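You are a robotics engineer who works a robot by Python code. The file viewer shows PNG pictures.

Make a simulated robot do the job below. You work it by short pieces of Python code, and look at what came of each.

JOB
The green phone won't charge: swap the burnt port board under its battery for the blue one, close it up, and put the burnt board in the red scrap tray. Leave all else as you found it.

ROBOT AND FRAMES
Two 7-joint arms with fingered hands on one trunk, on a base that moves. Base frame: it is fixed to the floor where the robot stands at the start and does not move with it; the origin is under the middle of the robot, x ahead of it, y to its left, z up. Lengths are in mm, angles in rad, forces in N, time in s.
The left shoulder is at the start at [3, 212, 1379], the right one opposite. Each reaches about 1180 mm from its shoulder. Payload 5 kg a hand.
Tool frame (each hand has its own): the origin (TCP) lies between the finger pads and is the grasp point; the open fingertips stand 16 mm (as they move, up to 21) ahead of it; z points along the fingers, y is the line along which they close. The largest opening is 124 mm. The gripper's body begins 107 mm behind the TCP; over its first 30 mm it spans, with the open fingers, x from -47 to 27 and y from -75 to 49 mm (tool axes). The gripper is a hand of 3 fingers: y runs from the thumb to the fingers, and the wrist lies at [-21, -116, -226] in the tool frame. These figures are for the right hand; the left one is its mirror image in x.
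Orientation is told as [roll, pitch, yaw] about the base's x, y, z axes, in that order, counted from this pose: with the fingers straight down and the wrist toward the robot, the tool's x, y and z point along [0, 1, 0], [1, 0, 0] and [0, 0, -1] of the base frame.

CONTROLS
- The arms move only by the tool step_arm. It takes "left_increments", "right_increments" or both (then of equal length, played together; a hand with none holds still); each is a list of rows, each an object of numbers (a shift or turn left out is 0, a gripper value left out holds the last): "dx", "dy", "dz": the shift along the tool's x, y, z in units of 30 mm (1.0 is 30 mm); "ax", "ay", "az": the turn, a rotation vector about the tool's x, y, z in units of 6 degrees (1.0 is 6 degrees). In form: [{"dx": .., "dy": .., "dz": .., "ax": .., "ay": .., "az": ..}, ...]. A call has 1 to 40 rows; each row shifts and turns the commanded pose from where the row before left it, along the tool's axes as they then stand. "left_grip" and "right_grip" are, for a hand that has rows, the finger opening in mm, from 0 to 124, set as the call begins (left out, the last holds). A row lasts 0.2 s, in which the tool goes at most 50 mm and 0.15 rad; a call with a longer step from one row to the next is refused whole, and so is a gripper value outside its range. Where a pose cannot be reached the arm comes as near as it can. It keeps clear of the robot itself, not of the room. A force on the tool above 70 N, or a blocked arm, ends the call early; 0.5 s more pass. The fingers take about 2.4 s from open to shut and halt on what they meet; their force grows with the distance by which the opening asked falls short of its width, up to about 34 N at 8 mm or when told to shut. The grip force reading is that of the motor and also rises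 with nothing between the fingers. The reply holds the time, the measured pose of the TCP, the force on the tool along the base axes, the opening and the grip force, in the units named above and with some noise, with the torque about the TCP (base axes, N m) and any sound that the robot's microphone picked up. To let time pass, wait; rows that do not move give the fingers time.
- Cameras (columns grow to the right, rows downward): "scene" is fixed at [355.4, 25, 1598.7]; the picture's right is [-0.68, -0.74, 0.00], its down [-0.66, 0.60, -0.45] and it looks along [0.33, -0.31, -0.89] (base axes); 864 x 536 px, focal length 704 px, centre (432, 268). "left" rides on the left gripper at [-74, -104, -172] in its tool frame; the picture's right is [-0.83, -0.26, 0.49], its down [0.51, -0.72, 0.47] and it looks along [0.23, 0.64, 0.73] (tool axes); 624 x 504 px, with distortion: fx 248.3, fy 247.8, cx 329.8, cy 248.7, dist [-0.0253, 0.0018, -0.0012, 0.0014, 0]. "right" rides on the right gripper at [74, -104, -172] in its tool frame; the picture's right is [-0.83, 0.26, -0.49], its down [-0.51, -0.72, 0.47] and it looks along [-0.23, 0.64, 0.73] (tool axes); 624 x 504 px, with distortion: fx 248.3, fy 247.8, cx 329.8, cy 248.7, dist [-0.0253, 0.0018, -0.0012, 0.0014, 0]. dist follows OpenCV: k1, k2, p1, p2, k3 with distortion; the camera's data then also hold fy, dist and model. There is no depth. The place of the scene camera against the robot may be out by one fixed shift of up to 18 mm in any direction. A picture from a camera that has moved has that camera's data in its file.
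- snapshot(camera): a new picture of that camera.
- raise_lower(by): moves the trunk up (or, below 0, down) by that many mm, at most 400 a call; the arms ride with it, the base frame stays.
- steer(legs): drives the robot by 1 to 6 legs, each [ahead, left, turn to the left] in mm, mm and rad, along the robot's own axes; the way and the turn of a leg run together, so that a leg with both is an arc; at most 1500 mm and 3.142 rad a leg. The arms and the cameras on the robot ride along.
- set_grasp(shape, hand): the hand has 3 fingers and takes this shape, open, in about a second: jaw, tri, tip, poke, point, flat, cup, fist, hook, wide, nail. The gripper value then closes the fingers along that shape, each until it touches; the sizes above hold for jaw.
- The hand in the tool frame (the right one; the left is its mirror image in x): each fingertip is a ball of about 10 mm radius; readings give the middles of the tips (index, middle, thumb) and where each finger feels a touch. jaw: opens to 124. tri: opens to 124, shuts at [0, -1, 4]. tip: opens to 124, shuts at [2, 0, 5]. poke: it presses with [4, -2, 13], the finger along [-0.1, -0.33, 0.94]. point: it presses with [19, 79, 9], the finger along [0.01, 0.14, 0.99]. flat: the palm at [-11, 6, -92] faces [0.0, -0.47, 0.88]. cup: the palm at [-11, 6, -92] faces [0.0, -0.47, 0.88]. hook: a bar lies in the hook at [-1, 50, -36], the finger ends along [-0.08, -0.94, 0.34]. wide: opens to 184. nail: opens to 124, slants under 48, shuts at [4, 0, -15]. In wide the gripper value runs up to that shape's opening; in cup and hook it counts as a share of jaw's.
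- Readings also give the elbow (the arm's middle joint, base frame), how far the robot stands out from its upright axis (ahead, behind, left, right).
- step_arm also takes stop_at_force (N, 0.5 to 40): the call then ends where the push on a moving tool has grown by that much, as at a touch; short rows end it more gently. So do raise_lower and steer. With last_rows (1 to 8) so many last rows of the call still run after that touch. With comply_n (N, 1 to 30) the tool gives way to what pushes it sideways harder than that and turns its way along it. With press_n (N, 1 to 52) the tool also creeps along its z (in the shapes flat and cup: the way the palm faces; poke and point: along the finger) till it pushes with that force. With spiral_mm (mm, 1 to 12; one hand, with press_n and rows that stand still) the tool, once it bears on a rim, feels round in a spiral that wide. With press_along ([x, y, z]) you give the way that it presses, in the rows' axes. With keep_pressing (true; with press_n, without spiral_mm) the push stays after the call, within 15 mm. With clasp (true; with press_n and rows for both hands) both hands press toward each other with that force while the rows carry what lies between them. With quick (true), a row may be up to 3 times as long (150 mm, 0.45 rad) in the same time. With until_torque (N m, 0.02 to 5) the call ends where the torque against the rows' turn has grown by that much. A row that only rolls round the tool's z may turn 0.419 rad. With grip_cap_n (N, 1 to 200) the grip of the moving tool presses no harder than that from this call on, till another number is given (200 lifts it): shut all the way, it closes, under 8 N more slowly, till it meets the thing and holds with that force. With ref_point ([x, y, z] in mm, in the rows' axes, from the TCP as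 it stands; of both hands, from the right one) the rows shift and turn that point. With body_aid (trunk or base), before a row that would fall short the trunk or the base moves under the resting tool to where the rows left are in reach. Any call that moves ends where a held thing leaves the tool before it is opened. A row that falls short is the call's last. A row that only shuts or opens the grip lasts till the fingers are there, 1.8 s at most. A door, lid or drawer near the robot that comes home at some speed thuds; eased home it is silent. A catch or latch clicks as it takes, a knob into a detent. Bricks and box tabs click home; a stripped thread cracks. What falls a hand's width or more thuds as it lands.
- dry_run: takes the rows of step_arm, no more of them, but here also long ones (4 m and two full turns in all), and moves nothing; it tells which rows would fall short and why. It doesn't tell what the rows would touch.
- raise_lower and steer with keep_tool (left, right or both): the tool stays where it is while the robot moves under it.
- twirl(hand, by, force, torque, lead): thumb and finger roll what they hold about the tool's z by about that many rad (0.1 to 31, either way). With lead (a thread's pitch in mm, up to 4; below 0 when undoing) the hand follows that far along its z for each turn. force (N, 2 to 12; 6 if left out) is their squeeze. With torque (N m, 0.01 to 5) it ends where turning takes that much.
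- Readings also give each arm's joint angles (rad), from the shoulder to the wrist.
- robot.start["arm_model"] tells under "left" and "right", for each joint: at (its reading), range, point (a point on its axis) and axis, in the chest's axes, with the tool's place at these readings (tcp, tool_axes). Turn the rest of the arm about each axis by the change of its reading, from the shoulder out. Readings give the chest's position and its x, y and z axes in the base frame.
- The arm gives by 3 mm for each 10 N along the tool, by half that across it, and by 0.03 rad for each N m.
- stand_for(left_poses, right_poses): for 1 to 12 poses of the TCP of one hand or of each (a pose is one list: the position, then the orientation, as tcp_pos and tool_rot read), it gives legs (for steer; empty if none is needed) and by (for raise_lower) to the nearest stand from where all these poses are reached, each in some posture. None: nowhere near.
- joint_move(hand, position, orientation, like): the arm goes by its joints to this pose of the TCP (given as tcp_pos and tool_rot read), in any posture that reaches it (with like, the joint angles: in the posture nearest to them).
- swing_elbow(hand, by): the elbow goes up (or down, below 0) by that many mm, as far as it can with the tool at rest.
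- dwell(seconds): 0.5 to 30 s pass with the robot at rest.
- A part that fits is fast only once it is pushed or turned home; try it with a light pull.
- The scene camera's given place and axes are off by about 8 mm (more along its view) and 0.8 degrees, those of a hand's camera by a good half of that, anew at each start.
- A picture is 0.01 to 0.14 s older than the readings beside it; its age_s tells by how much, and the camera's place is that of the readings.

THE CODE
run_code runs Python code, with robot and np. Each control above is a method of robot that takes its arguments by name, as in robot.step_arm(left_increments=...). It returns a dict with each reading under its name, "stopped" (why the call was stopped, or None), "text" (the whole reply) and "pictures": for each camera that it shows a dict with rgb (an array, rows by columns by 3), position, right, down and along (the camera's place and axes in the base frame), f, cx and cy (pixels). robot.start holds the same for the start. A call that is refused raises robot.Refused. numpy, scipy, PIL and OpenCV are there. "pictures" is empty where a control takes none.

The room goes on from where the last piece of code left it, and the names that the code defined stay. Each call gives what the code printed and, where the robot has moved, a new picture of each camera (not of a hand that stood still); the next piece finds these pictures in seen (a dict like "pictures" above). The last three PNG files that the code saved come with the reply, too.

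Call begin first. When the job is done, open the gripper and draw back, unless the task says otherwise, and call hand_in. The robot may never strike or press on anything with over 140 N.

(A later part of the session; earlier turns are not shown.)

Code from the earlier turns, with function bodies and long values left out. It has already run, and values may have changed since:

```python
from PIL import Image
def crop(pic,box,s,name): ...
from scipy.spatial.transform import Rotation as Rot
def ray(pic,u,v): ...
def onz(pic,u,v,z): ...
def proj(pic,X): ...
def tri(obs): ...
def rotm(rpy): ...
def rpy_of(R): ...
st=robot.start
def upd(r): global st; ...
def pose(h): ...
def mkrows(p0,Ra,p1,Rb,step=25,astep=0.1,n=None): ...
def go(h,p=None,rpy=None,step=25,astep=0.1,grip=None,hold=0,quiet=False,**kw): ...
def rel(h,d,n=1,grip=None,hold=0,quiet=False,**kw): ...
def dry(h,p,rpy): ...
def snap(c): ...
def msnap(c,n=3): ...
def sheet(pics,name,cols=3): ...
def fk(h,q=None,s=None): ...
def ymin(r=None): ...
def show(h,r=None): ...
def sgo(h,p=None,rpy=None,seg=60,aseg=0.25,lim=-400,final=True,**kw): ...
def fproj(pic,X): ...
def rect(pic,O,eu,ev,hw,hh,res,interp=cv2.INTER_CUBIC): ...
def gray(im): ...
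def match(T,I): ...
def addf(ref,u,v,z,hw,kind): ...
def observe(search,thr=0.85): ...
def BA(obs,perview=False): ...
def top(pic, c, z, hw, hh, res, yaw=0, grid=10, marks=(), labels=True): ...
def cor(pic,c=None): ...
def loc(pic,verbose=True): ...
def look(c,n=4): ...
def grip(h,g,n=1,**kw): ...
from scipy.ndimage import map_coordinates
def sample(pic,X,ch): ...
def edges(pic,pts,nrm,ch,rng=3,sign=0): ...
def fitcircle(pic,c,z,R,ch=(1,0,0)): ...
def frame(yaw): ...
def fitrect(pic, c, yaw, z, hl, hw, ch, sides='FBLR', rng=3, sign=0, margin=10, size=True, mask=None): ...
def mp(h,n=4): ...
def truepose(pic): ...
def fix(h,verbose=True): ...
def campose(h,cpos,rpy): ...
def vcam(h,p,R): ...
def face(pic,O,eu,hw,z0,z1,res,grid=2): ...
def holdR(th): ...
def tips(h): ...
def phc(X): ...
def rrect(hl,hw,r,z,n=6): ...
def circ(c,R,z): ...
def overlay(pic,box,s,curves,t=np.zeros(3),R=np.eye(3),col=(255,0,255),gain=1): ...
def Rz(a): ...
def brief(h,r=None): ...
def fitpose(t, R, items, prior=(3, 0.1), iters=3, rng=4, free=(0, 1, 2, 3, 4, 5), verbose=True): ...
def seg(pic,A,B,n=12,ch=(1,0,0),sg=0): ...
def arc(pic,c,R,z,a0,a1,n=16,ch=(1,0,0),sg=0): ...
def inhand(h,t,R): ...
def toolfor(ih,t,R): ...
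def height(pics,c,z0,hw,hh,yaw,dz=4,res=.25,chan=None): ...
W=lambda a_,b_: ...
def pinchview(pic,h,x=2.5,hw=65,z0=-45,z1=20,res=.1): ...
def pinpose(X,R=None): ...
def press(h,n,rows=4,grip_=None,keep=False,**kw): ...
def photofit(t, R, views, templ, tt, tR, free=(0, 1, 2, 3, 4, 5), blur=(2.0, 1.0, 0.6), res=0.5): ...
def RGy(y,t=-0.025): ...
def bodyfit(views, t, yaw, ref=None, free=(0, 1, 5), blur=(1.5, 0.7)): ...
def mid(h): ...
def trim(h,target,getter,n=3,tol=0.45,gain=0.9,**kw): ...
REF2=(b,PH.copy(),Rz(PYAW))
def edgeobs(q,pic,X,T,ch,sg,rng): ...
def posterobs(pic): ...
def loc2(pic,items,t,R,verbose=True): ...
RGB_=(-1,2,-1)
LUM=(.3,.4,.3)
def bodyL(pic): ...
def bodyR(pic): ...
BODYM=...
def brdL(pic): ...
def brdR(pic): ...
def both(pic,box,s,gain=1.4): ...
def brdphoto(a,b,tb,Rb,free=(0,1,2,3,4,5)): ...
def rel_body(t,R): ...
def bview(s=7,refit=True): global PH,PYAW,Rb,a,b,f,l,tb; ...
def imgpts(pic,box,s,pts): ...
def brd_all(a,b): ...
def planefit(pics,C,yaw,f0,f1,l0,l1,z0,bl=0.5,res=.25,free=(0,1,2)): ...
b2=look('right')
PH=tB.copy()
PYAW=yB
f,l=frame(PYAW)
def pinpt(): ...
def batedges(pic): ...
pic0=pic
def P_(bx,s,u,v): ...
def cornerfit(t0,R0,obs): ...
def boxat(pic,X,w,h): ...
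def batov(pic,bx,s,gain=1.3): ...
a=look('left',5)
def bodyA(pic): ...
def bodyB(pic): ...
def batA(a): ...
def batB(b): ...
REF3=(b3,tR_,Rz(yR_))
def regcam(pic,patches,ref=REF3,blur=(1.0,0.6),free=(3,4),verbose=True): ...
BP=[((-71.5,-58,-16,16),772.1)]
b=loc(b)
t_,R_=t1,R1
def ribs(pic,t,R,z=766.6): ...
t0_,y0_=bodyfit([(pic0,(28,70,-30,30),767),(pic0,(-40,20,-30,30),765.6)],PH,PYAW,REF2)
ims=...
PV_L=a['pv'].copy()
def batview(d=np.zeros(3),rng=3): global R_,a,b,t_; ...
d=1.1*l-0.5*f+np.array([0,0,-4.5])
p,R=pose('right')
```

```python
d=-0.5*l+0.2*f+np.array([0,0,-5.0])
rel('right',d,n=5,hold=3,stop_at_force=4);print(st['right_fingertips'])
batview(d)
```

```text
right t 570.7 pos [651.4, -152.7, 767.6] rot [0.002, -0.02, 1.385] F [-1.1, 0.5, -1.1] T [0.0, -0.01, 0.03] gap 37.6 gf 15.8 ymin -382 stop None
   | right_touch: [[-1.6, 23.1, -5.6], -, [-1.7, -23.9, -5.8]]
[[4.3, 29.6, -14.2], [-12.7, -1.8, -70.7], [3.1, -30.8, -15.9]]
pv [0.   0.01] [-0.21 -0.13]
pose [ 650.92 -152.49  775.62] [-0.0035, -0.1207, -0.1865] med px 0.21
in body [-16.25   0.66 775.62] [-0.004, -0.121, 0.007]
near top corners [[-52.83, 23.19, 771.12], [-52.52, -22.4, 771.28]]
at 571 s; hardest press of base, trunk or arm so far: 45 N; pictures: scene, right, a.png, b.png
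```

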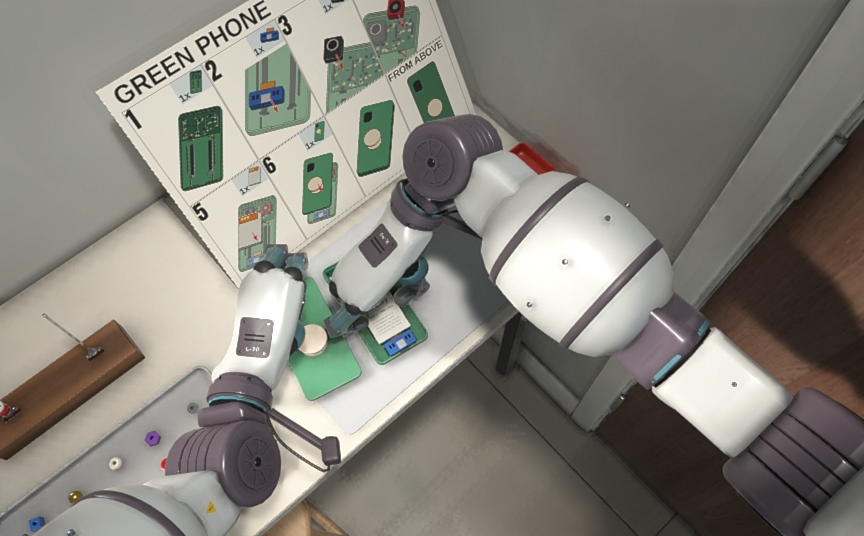

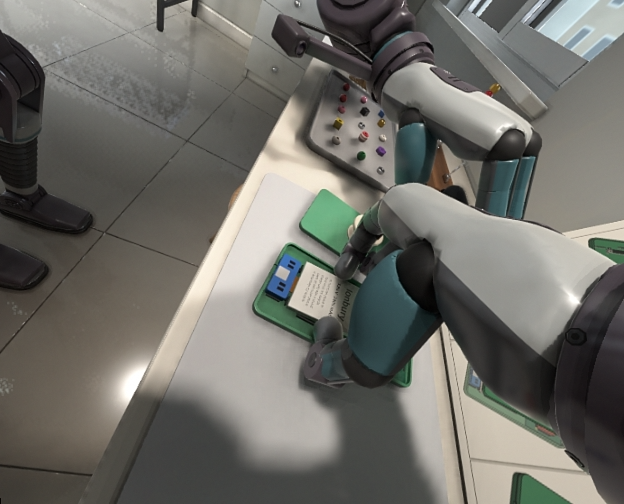

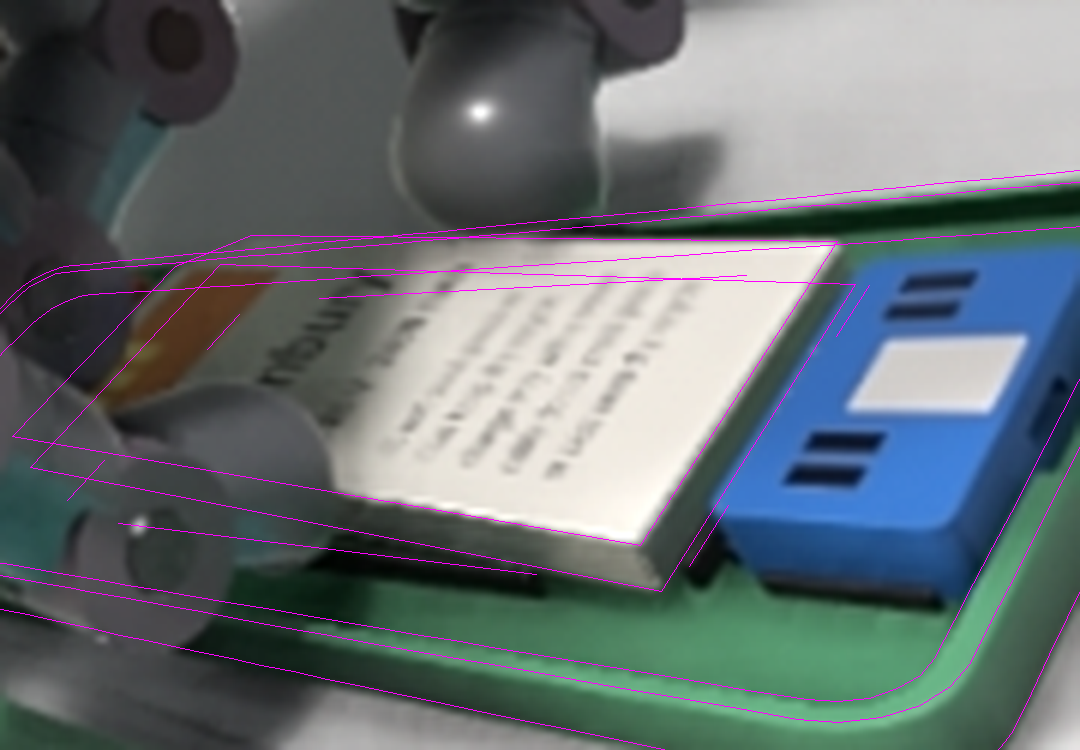

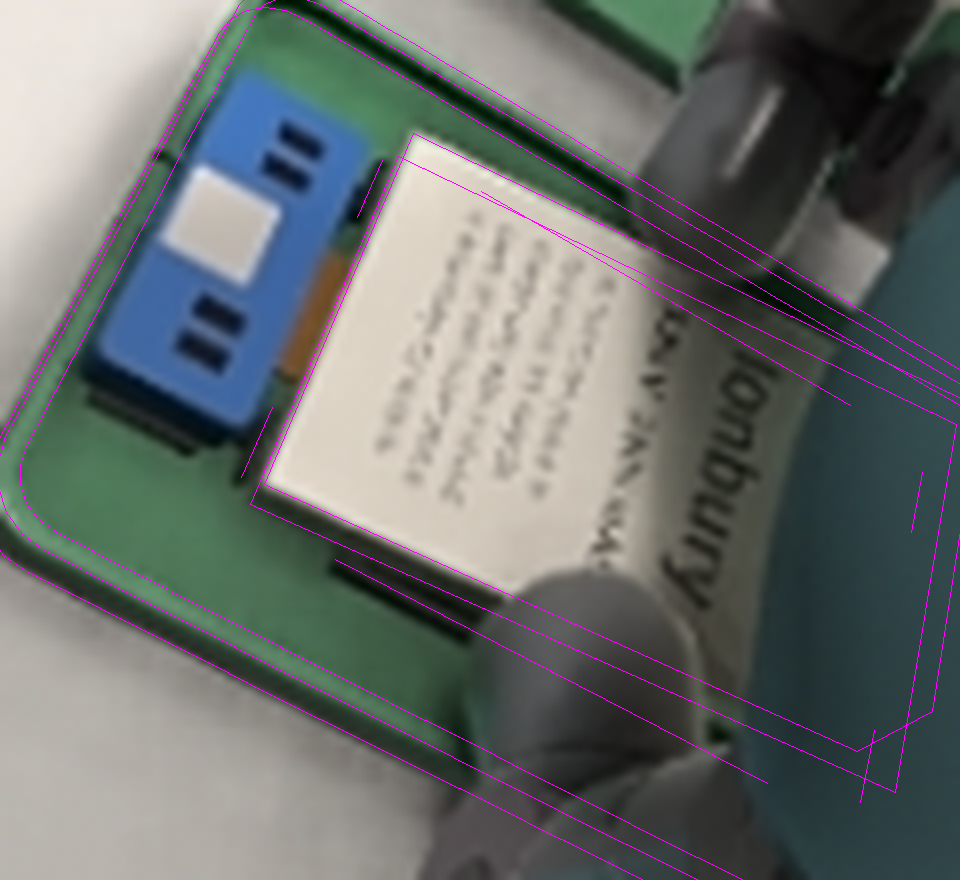

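```python
d=-0.7*l+np.array([0,0,-1.3])
rel('right',d,n=2,hold=3,stop_at_force=4);print(st['right_fingertips'])
R_=R_@Rot.from_euler('y',0.035).as_matrix()
batview(d)
```

```text
right t 571.9 pos [651.0, -155.0, 766.6] rot [0.002, -0.02, 1.385] F [0.5, 1.0, 0.6] T [-0.01, 0.07, 0.02] gap 37.6 gf 15.7 ymin -383 stop None
   | right_touch: [[-1.6, 22.7, -5.6], -, [-0.1, -22.9, -5.6]]
[[4.3, 29.6, -14.2], [-12.7, -1.8, -70.7], [3.1, -30.8, -15.9]]
pv [-0.09 -0.06] [ 0.2  -0.17]
pose [ 650.82 -152.77  774.37] [-0.0039, -0.0875, -0.1833] med px 0.19
in body [-16.29   0.37 774.37] [-0.004, -0.088, 0.011]
near top corners [[-53.08, 22.78, 771.07], [-52.62, -22.82, 771.25]]
at 572 s; hardest press of base, trunk or arm so far: 45 N; pictures: scene, a.png, b.png
```

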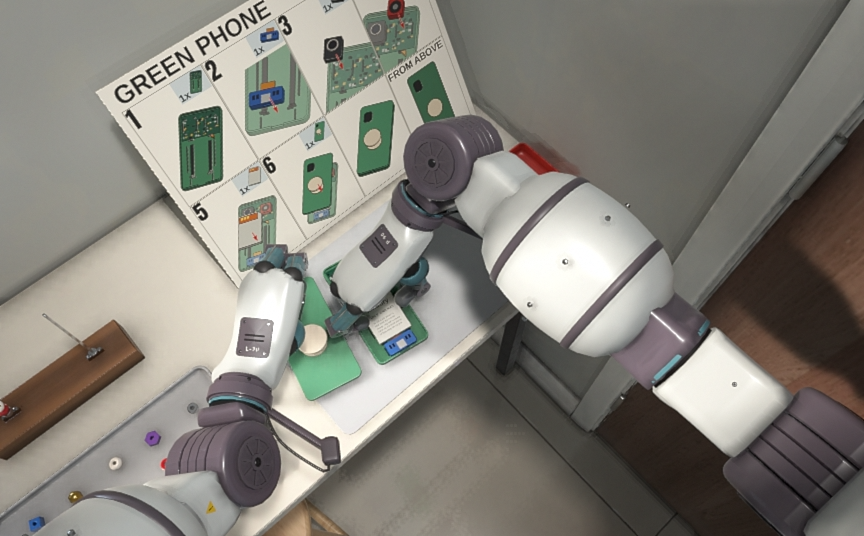

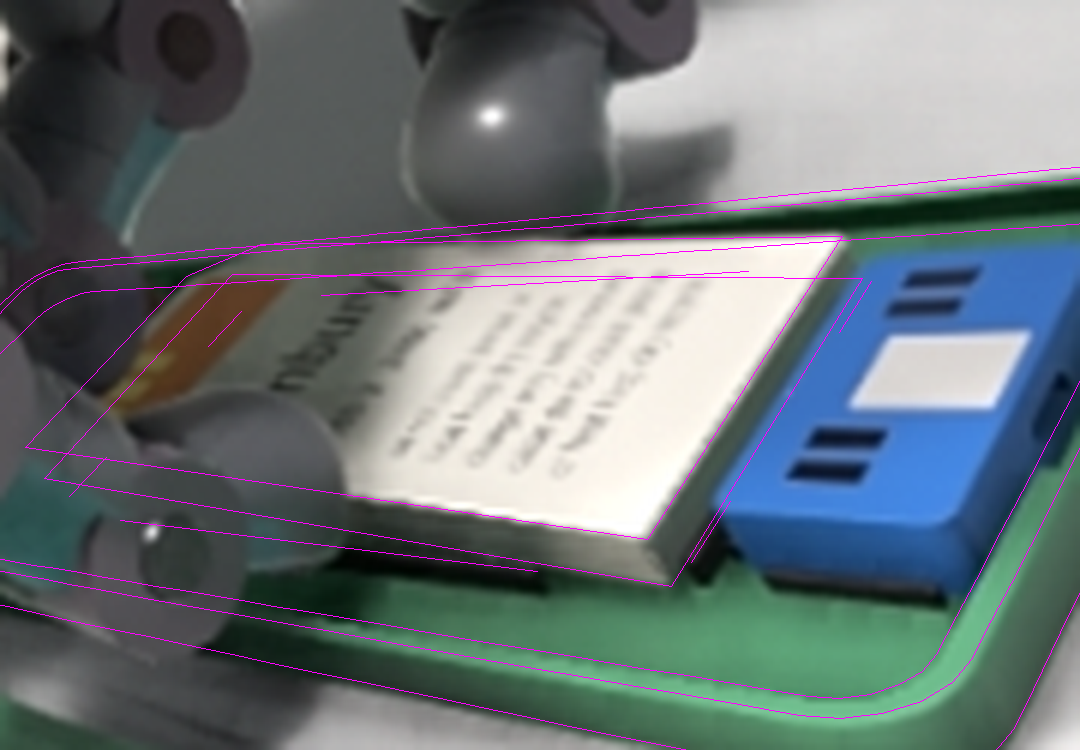

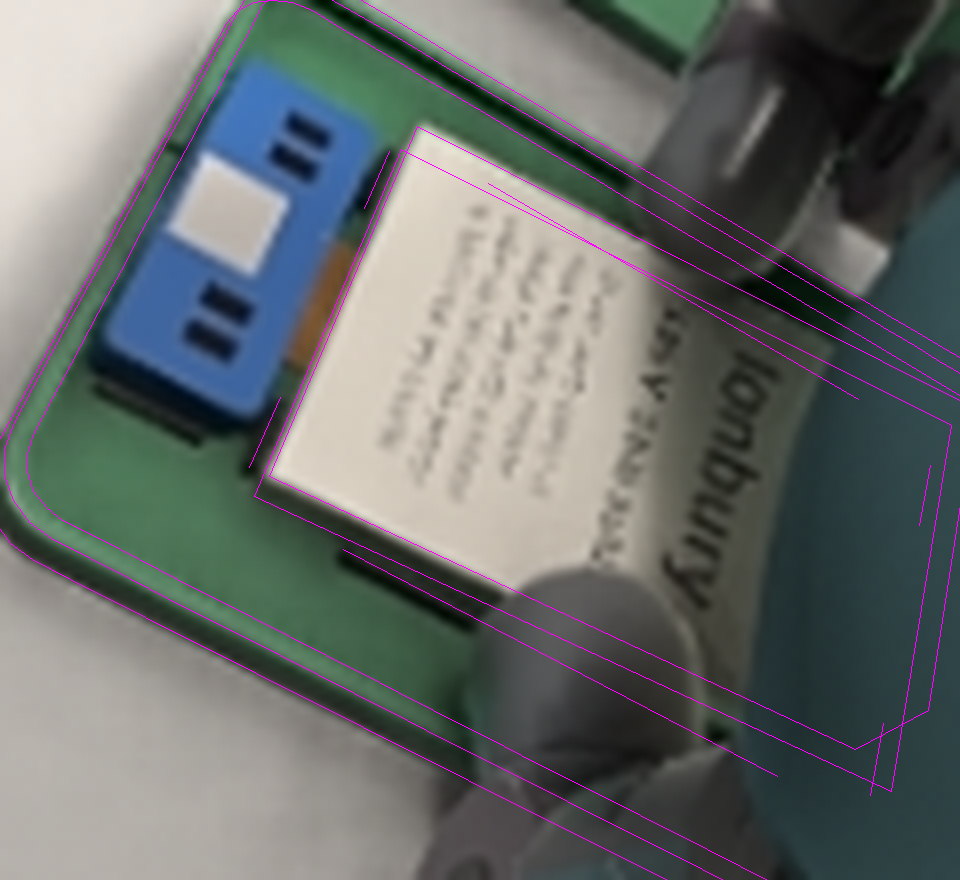

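```python
d=0.2*f+np.array([0,0,-1.6])
rel('right',d,n=2,hold=3,stop_at_force=4);print(st['right_fingertips'])
R_=R_@Rot.from_euler('y',0.04).as_matrix()
batview(d)
press('right',3,rows=6);print(st['right_fingertips'])
R_=R_@Rot.from_euler('y',0.02).as_matrix()
batview(np.array([0,0,-.7]))
```

```text
right t 573.1 pos [651.7, -154.6, 766.0] rot [0.002, -0.02, 1.385] F [0.3, 0.3, 0.9] T [0.03, 0.02, -0.04] gap 37.6 gf 15.8 ymin -383 stop None
   | right_touch: [[-0.2, 23.2, -5.8], -, [-1.3, -23.0, -6.3]]
[[4.3, 29.6, -14.2], [-12.7, -1.8, -70.7], [3.1, -30.8, -15.9]]
pv [-0.17 -0.12] [-0.02 -0.11]
pose [ 651.17 -152.84  773.15] [-0.0022, -0.0548, -0.1876] med px 0.20
in body [-15.94   0.36 773.15] [-0.002, -0.055, 0.006]
near top corners [[-52.72, 22.94, 771.09], [-52.45, -22.66, 771.19]]
right t 574.5 pos [650.4, -154.1, 763.9] rot [0.002, -0.023, 1.382] F [0.3, 1.1, 1.9] T [0.07, 0.06, -0.04] gap 37.6 gf 15.7 ymin -382 stop None
   | right_touch: [[-1.1, 22.5, -5.7], -, [-1.5, -23.3, -5.5]]
[[4.3, 29.6, -14.2], [-12.7, -1.8, -70.7], [3.1, -30.8, -15.9]]
pv [-0.21 -0.09] [-0.02 -0.5 ]
pose [ 651.34 -152.47  772.18] [-0.0054, -0.0229, -0.1719] med px 0.14
in body [-15.84   0.76 772.18] [-0.005, -0.023, 0.022]
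near top corners [[-53.01, 22.75, 771.22], [-52.02, -22.84, 771.47]]
at 575 s; hardest press of base, trunk or arm so far: 45 N; pictures: scene, a.png, b.png
```

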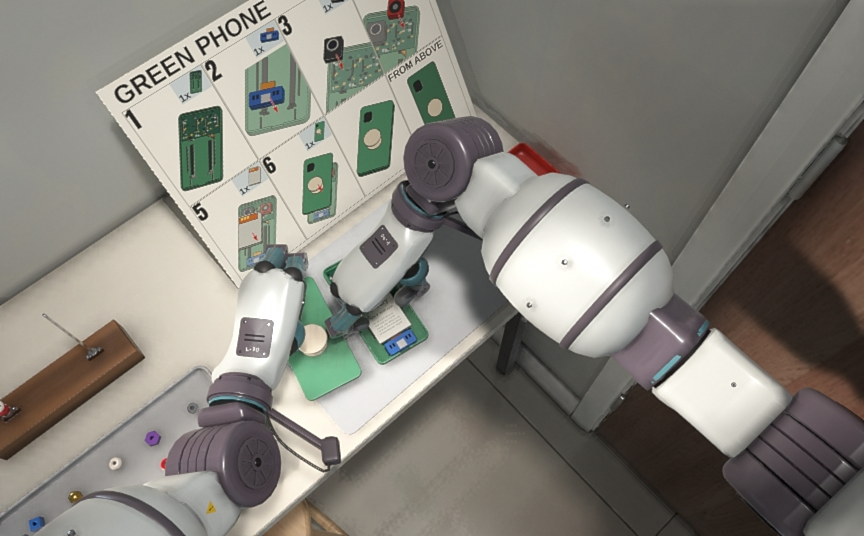

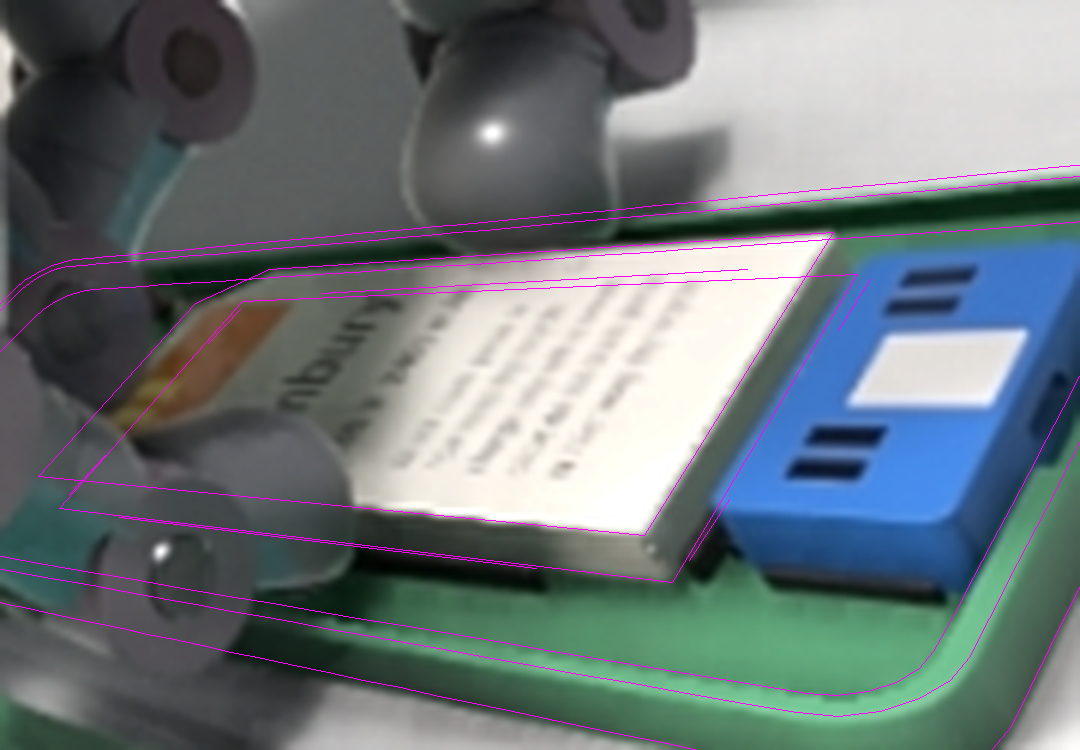

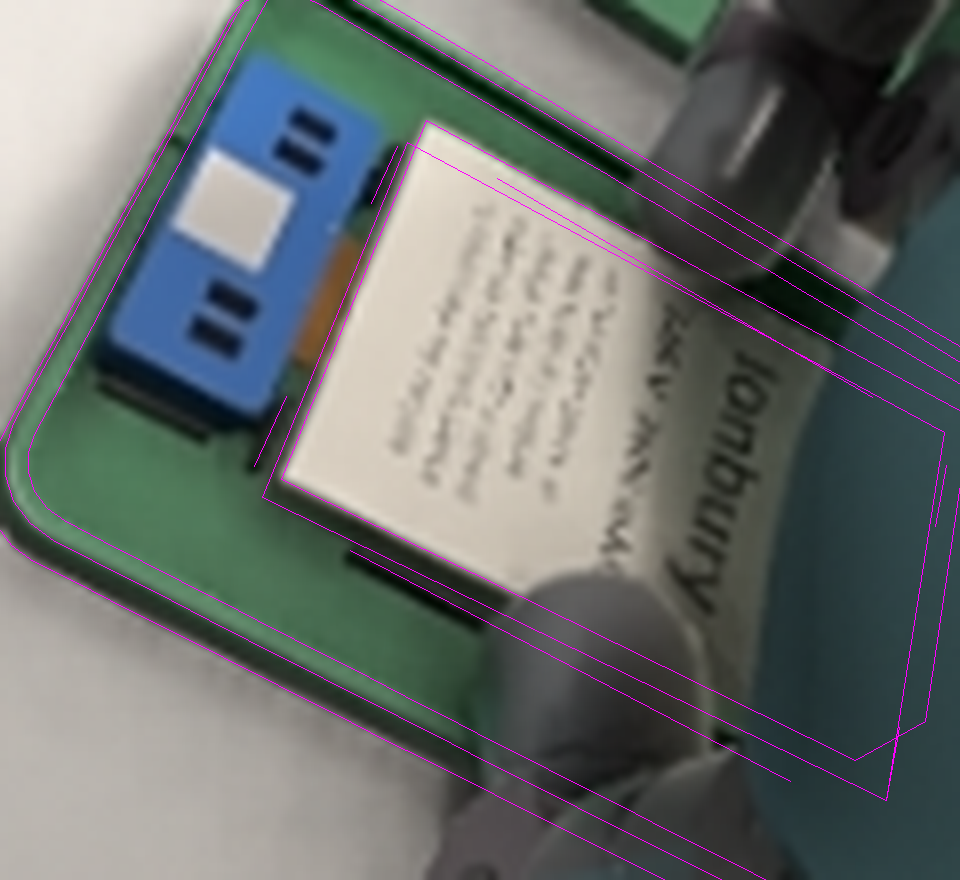

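```python
rel('right',[0,0,0.8],n=1,hold=3);print(st['right_fingertips'])
batview()
```

```text
right t 575.4 pos [650.0, -154.3, 763.8] rot [0.004, -0.023, 1.382] F [1.2, 2.4, 2.4] T [0.06, 0.05, -0.04] gap 37.4 gf 15.9 ymin -383 stop None
   | right_touch: [[0.0, 22.5, -6.0], -, [-1.9, -23.1, -5.7]]
[[4.3, 29.6, -14.2], [-12.7, -1.8, -70.7], [3.1, -30.8, -15.9]]
pv [-0.26 -0.15] [ 0.   -0.45]
pose [ 651.23 -152.37  772.06] [-0.005, -0.0193, -0.1686] med px 0.14
in body [-15.97   0.83 772.06] [-0.005, -0.019, 0.025]
near top corners [[-53.22, 22.7, 771.23], [-52.08, -22.89, 771.46]]
at 575 s; hardest press of base, trunk or arm so far: 45 N; pictures: scene, a.png, b.png
```

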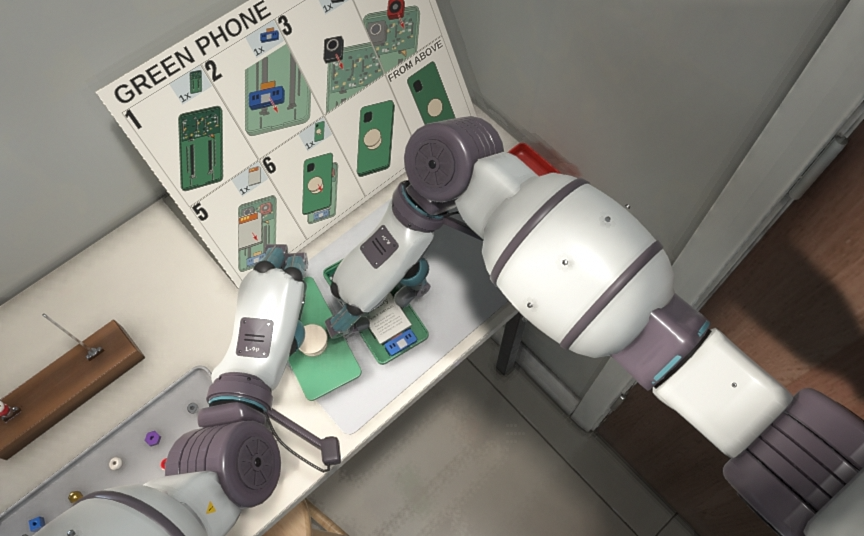

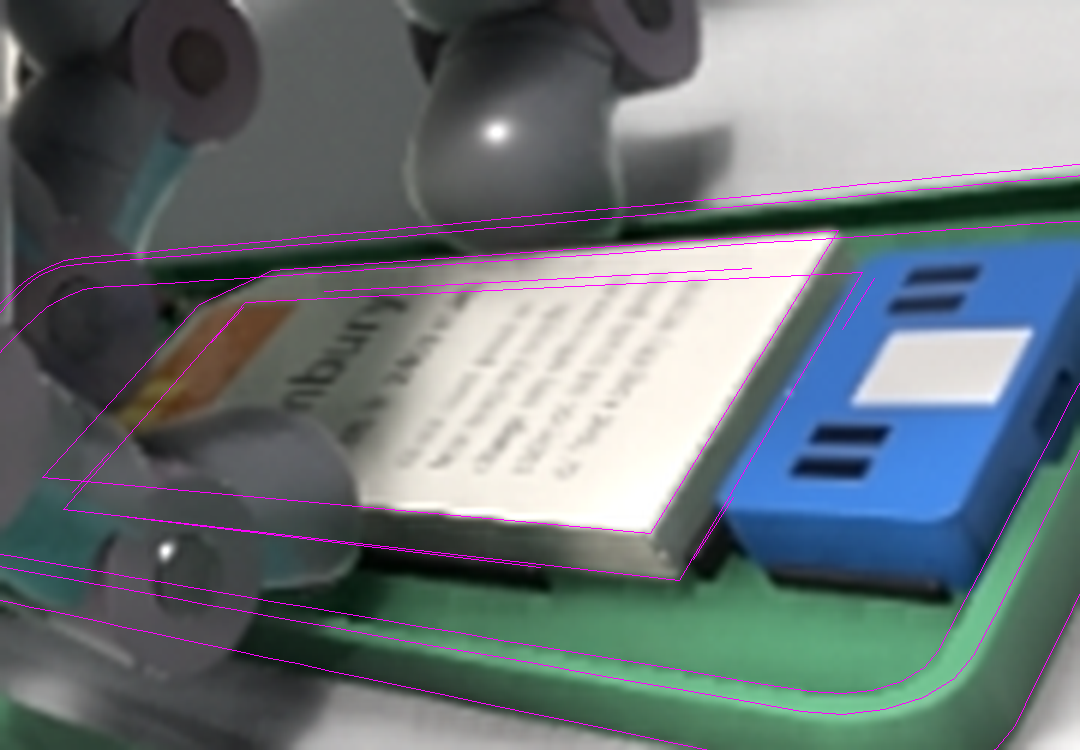

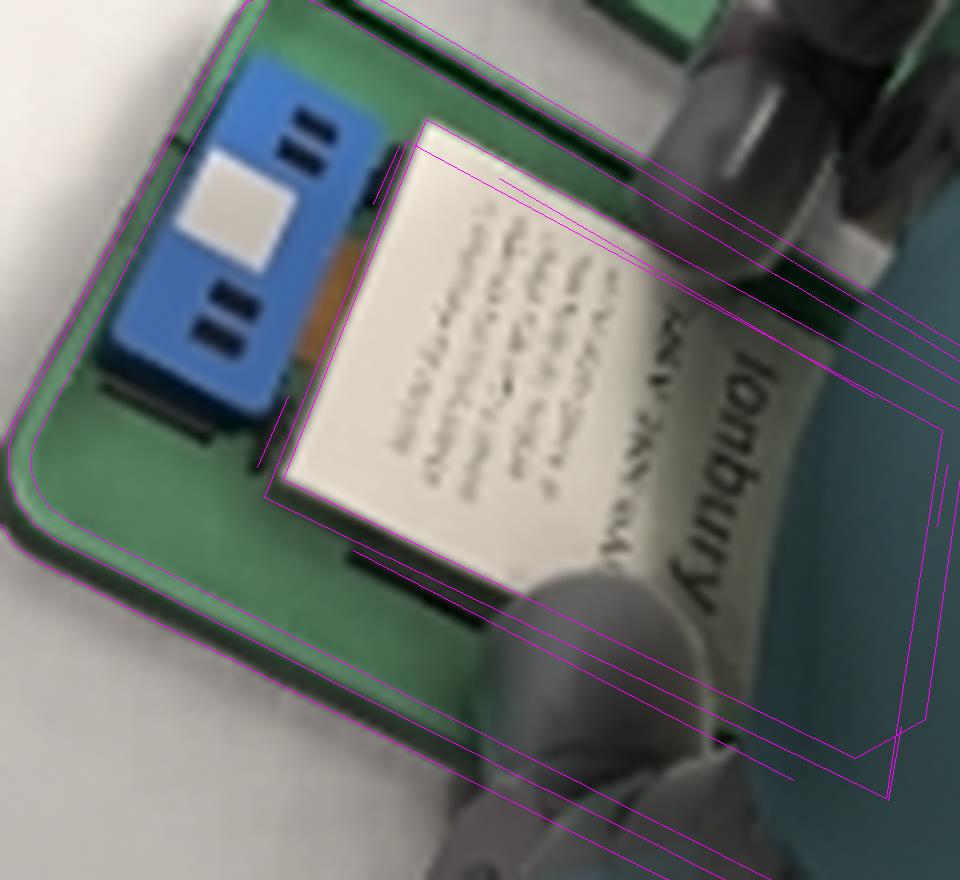

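```python
aa=dict(a);aa['pv']=PV_L.copy()
def bodyA2(pic): return [seg(pic,(-66,36.75,761.0),(-20,36.75,761.0),20,ch=RGB_),seg(pic,(-66,36.75,767.4),(-30,36.75,767.4),20,ch=LUM),seg(pic,(-76.2,28,761.0),(-76.2,-26,761.0),16,ch=RGB_),seg(pic,(-68,-36.75,767.4),(-28,-36.75,767.4),16,ch=RGB_)]
tB,RB=fitpose(PH,Rz(PYAW),bodyA2(aa),free=(0,1,5),rng=2.5);print(phc(tB),PYAW)
bb=dict(b);tB2,RB2=fitpose(PH,Rz(PYAW),[seg(bb,(-66,-36.75,761.6),(-30,-36.75,761.6),16,ch=RGB_),seg(bb,(-76.2,28,768),(-76.2,10,768),8,ch=RGB_),seg(bb,(-76.2,-10,768),(-76.2,-28,768),8,ch=RGB_),seg(bb,(-68,36.75,768),(-35,36.75,768),16,ch=RGB_),seg(bb,(55,-36.75,761.6),(68,-36.75,761.6),8,ch=RGB_)],free=(0,1,5),rng=2.5);print(phc(tB2))
overlay(bb,(240,230,430,400),5,[c@RB2.T+tB2 for c in BODYM[:3]]).save('a.png')
```

```text
pose [ 666.67 -156.73    0.  ] [0.0, 0.0, -0.1914] med px 0.29
[[ 0.02 -0.47  0.  ]] -0.19377792636227345
pose [ 666.99 -153.78    0.  ] [0.0, 0.0, -0.1894] med px 0.13
[[-0.23  2.49  0.  ]]
at 575 s; hardest press of base, trunk or arm so far: 45 N; pictures: a.png
```

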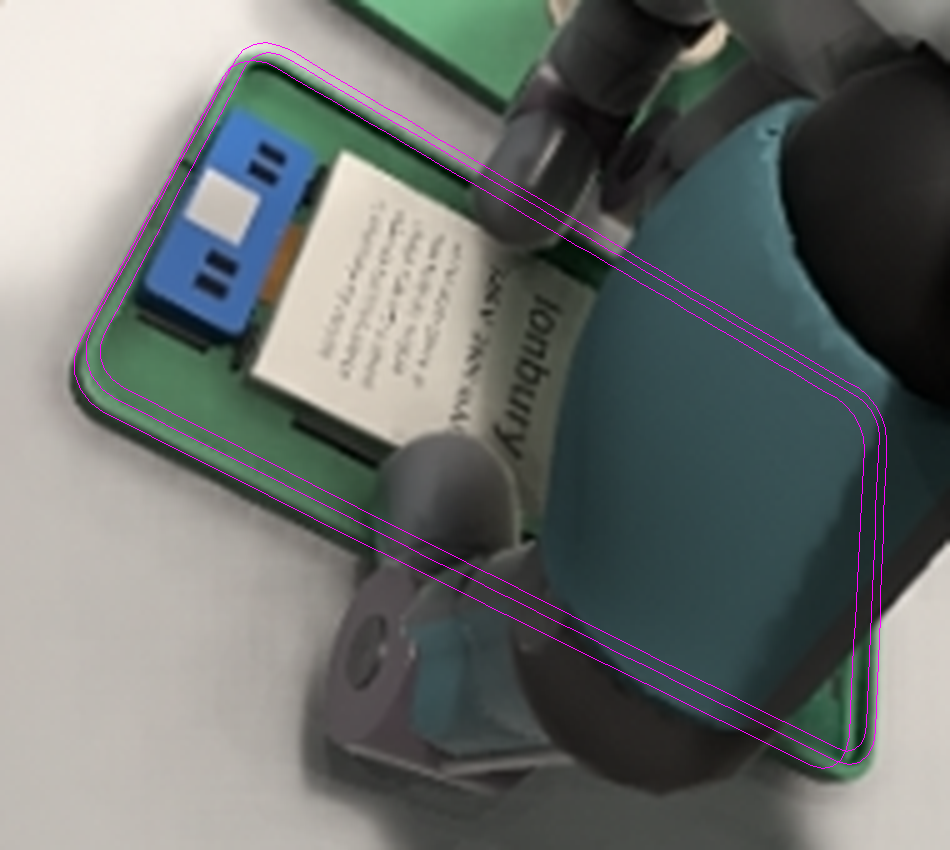

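```python
rel('right',[0,0,1.4],n=2,hold=2)
batview()
yrel=Rot.from_matrix(Rz(-PYAW)@R_).as_euler('xyz')[2]-0.003
p,R=pose('right');C=PH-52*f;C[2]=p[2]
if abs(yrel)>0.008:
    go('right',C+Rz(-yrel)@(p-C),Rz(-yrel)@R,step=.5,astep=0.008,hold=3)
    batview()
print(st['right_fingertips'])
```

```text
right t 576.3 pos [651.7, -154.9, 766.0] rot [0.001, -0.021, 1.385] F [-0.6, 0.5, -0.6] T [-0.01, -0.02, -0.02] gap 37.6 gf 15.9 ymin -383 stop None
   | right_touch: [[-2.1, 23.0, -5.9], -, [-1.7, -22.4, -6.5]]
pv [-0.46 -0.13] [0.74 0.02]
pose [ 651.72 -152.12  773.26] [-0.0003, -0.0543, -0.1623] med px 0.24
in body [-15.54   1.17 773.26] [-0.0, -0.054, 0.031]
near top corners [[-52.88, 22.8, 771.26], [-51.45, -22.77, 771.27]]
right t 577.8 pos [651.2, -155.2, 765.9] rot [0.0, -0.02, 1.36] F [-0.2, -0.8, 0.6] T [0.01, 0.02, -0.02] gap 37.6 gf 15.8 ymin -383 stop None
   | right_touch: [[-1.4, 23.2, -6.6], -, [-1.6, -23.5, -6.2]]
pv [-0.66 -0.23] [ 0.67 -0.24]
pose [ 651.98 -152.05  772.77] [0.002, -0.0416, -0.1719] med px 0.16
in body [-15.29   1.3  772.77] [0.002, -0.042, 0.022]
near top corners [[-52.45, 23.29, 771.29], [-51.45, -22.3, 771.2]]
[[4.3, 29.6, -14.2], [-12.7, -1.8, -70.7], [1.8, -30.2, -16.5]]
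at 578 s; hardest press of base, trunk or arm so far: 45 N; pictures: scene, a.png, b.png
```

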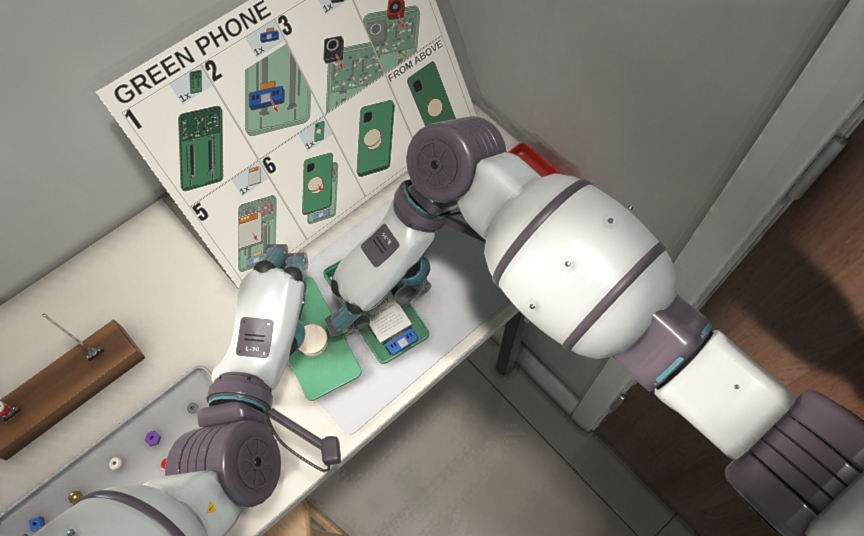

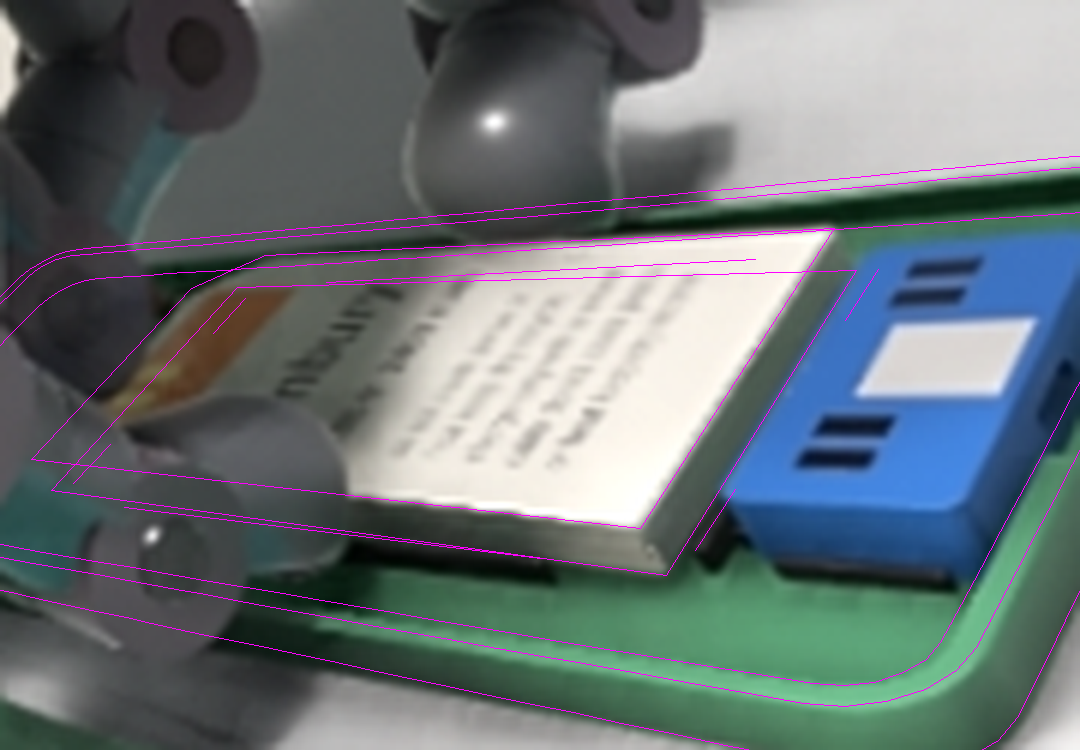

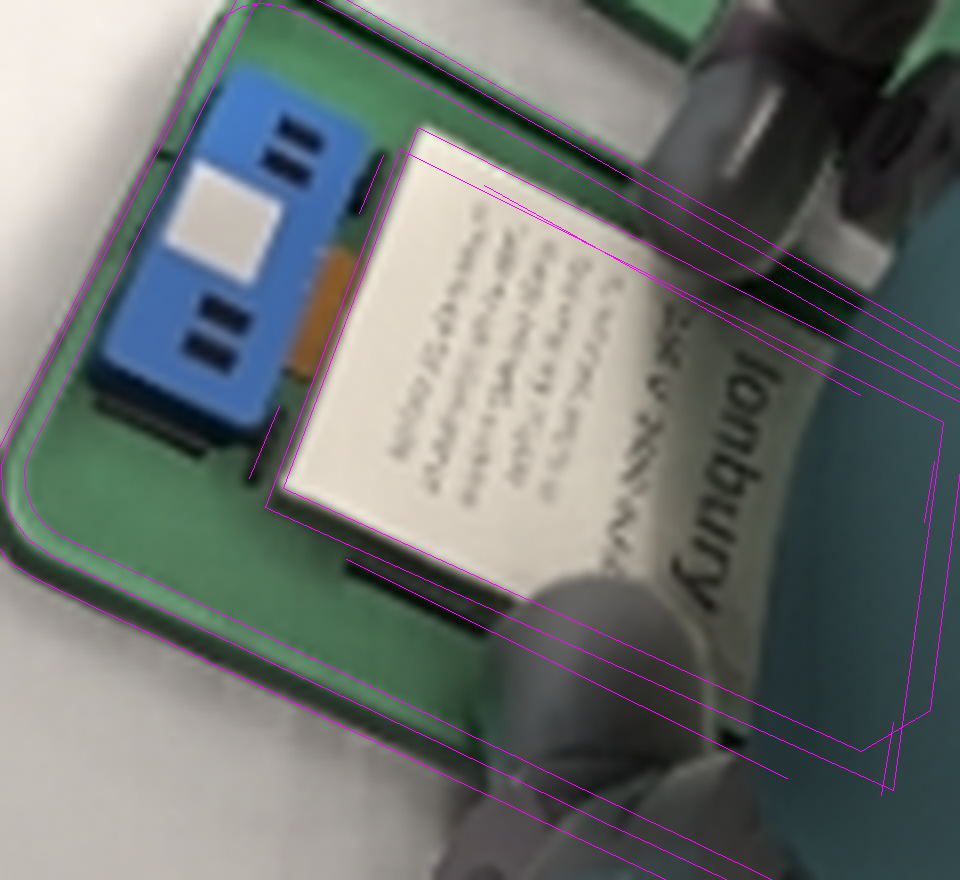

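```python
def trackbody(aa):
    global PH,PYAW,f,l
    aa=dict(aa);aa['pv']=PV_L.copy()
    its=[seg(aa,(-66,36.75,761.0),(-25,36.75,761.0),20,ch=RGB_),seg(aa,(-66,36.75,767.4),(-35,36.75,767.4),20,ch=LUM),seg(aa,(-76.2,28,761.0),(-76.2,-26,761.0),16,ch=RGB_),seg(aa,(-68,-36.75,767.4),(-28,-36.75,767.4),16,ch=RGB_)]
    tB,RB=fitpose(PH,Rz(PYAW),its,free=(0,1,5),rng=3.5)
    tB2,yB2=bodyfit([(aa,(-71.5,-58,-16,16),772.1)],tB,Rot.from_matrix(RB).as_euler('xyz')[2],REF3,blur=(1.0,0.6))
    return tB,Rot.from_matrix(RB).as_euler('xyz')[2],tB2,yB2
tB,yB,tB2,yB2=trackbody(a)
print(phc(tB),yB,phc(tB2),yB2)
bb=dict(b);print(bodyfit([(bb,(-71.5,-58,-16,16),772.1)],PH,PYAW,REF3,blur=(1.0,0.6)))
Image.fromarray(np.clip(top(b,PH-35*f,767,45,48,0.1,PYAW,10)*1.3,0,255).astype(np.uint8)).save('a.png')
```

```text
pose [ 666.98 -157.43    0.  ] [0.0, 0.0, -0.1779] med px 0.22
fit [ 666.66 -157.8     0.  ] yaw -0.1820 rms 0.24
[[ 0.46 -1.1   0.  ]] -0.17792553962334634 [[ 0.21 -1.53  0.  ]] -0.18203371118047548
fit [ 666.99 -155.      0.  ] yaw -0.1735 rms 0.15
(array([ 666.99, -155.  ,    0.  ]), np.float64(-0.17347539168363524))
at 578 s; hardest press of base, trunk or arm so far: 45 N; pictures: a.png
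```

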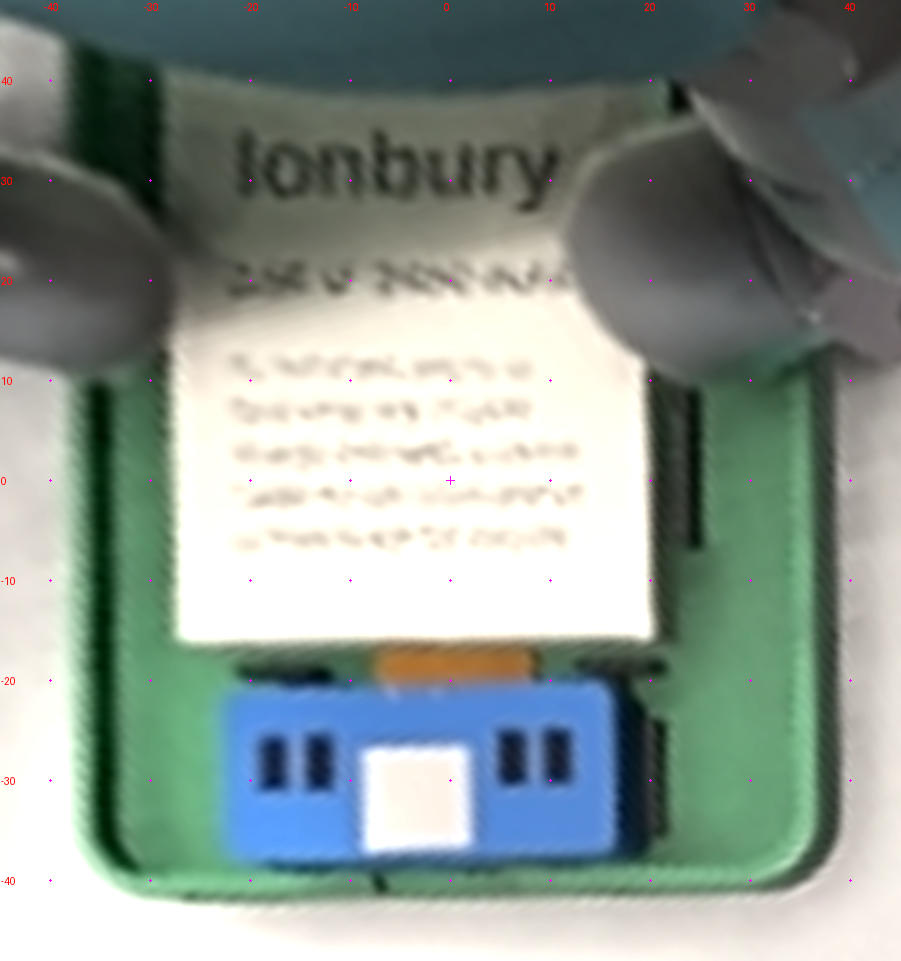

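```python
PH=(tB+tB2)/2;PYAW=-0.178;f,l=frame(PYAW)
PH=PH+((tB2-64.5*frame(yB2)[0])-(PH-64.5*f))*0
print(PH)
def batview2(d=np.zeros(3)):
    global PH,PYAW,f,l
    aa=msnap('left',5);tB,yB,tB2,yB2=trackbody(aa)
    Cb=tB-64.5*frame(yB)[0];PYAW=yB;f,l=frame(PYAW);PH=tB
    batview(d)
d=-0.8*f-0.2*l+np.array([0,0,-0.5])
rel('right',d,n=2,hold=3,stop_at_force=4);print(st['right_fingertips'])
batview2(d)
```

```text
[ 666.82 -157.62    0.  ]
right t 579.0 pos [650.0, -155.7, 766.0] rot [0.0, -0.02, 1.361] F [1.1, -0.2, 0.3] T [-0.01, 0.03, 0.03] gap 37.6 gf 15.7 ymin -383 stop None
   | right_touch: [[-1.1, 22.7, -5.9], -, [-1.5, -22.9, -5.8]]
[[4.3, 29.6, -14.2], [-12.7, -1.8, -70.7], [2.8, -31.1, -15.3]]
pose [ 665.99 -158.02    0.  ] [0.0, 0.0, -0.1903] med px 0.26
fit [ 665.71 -158.04    0.  ] yaw -0.1879 rms 0.24
pv [-0.08 -0.11] [ 0.21 -0.45]
pose [ 650.46 -154.63  773.19] [-0.0045, -0.0527, -0.1952] med px 0.22
in body [-15.89   0.39 773.19] [-0.005, -0.053, -0.005]
near top corners [[-52.42, 23.37, 771.16], [-52.66, -22.23, 771.36]]
at 579 s; hardest press of base, trunk or arm so far: 45 N; pictures: scene, a.png, b.png
```

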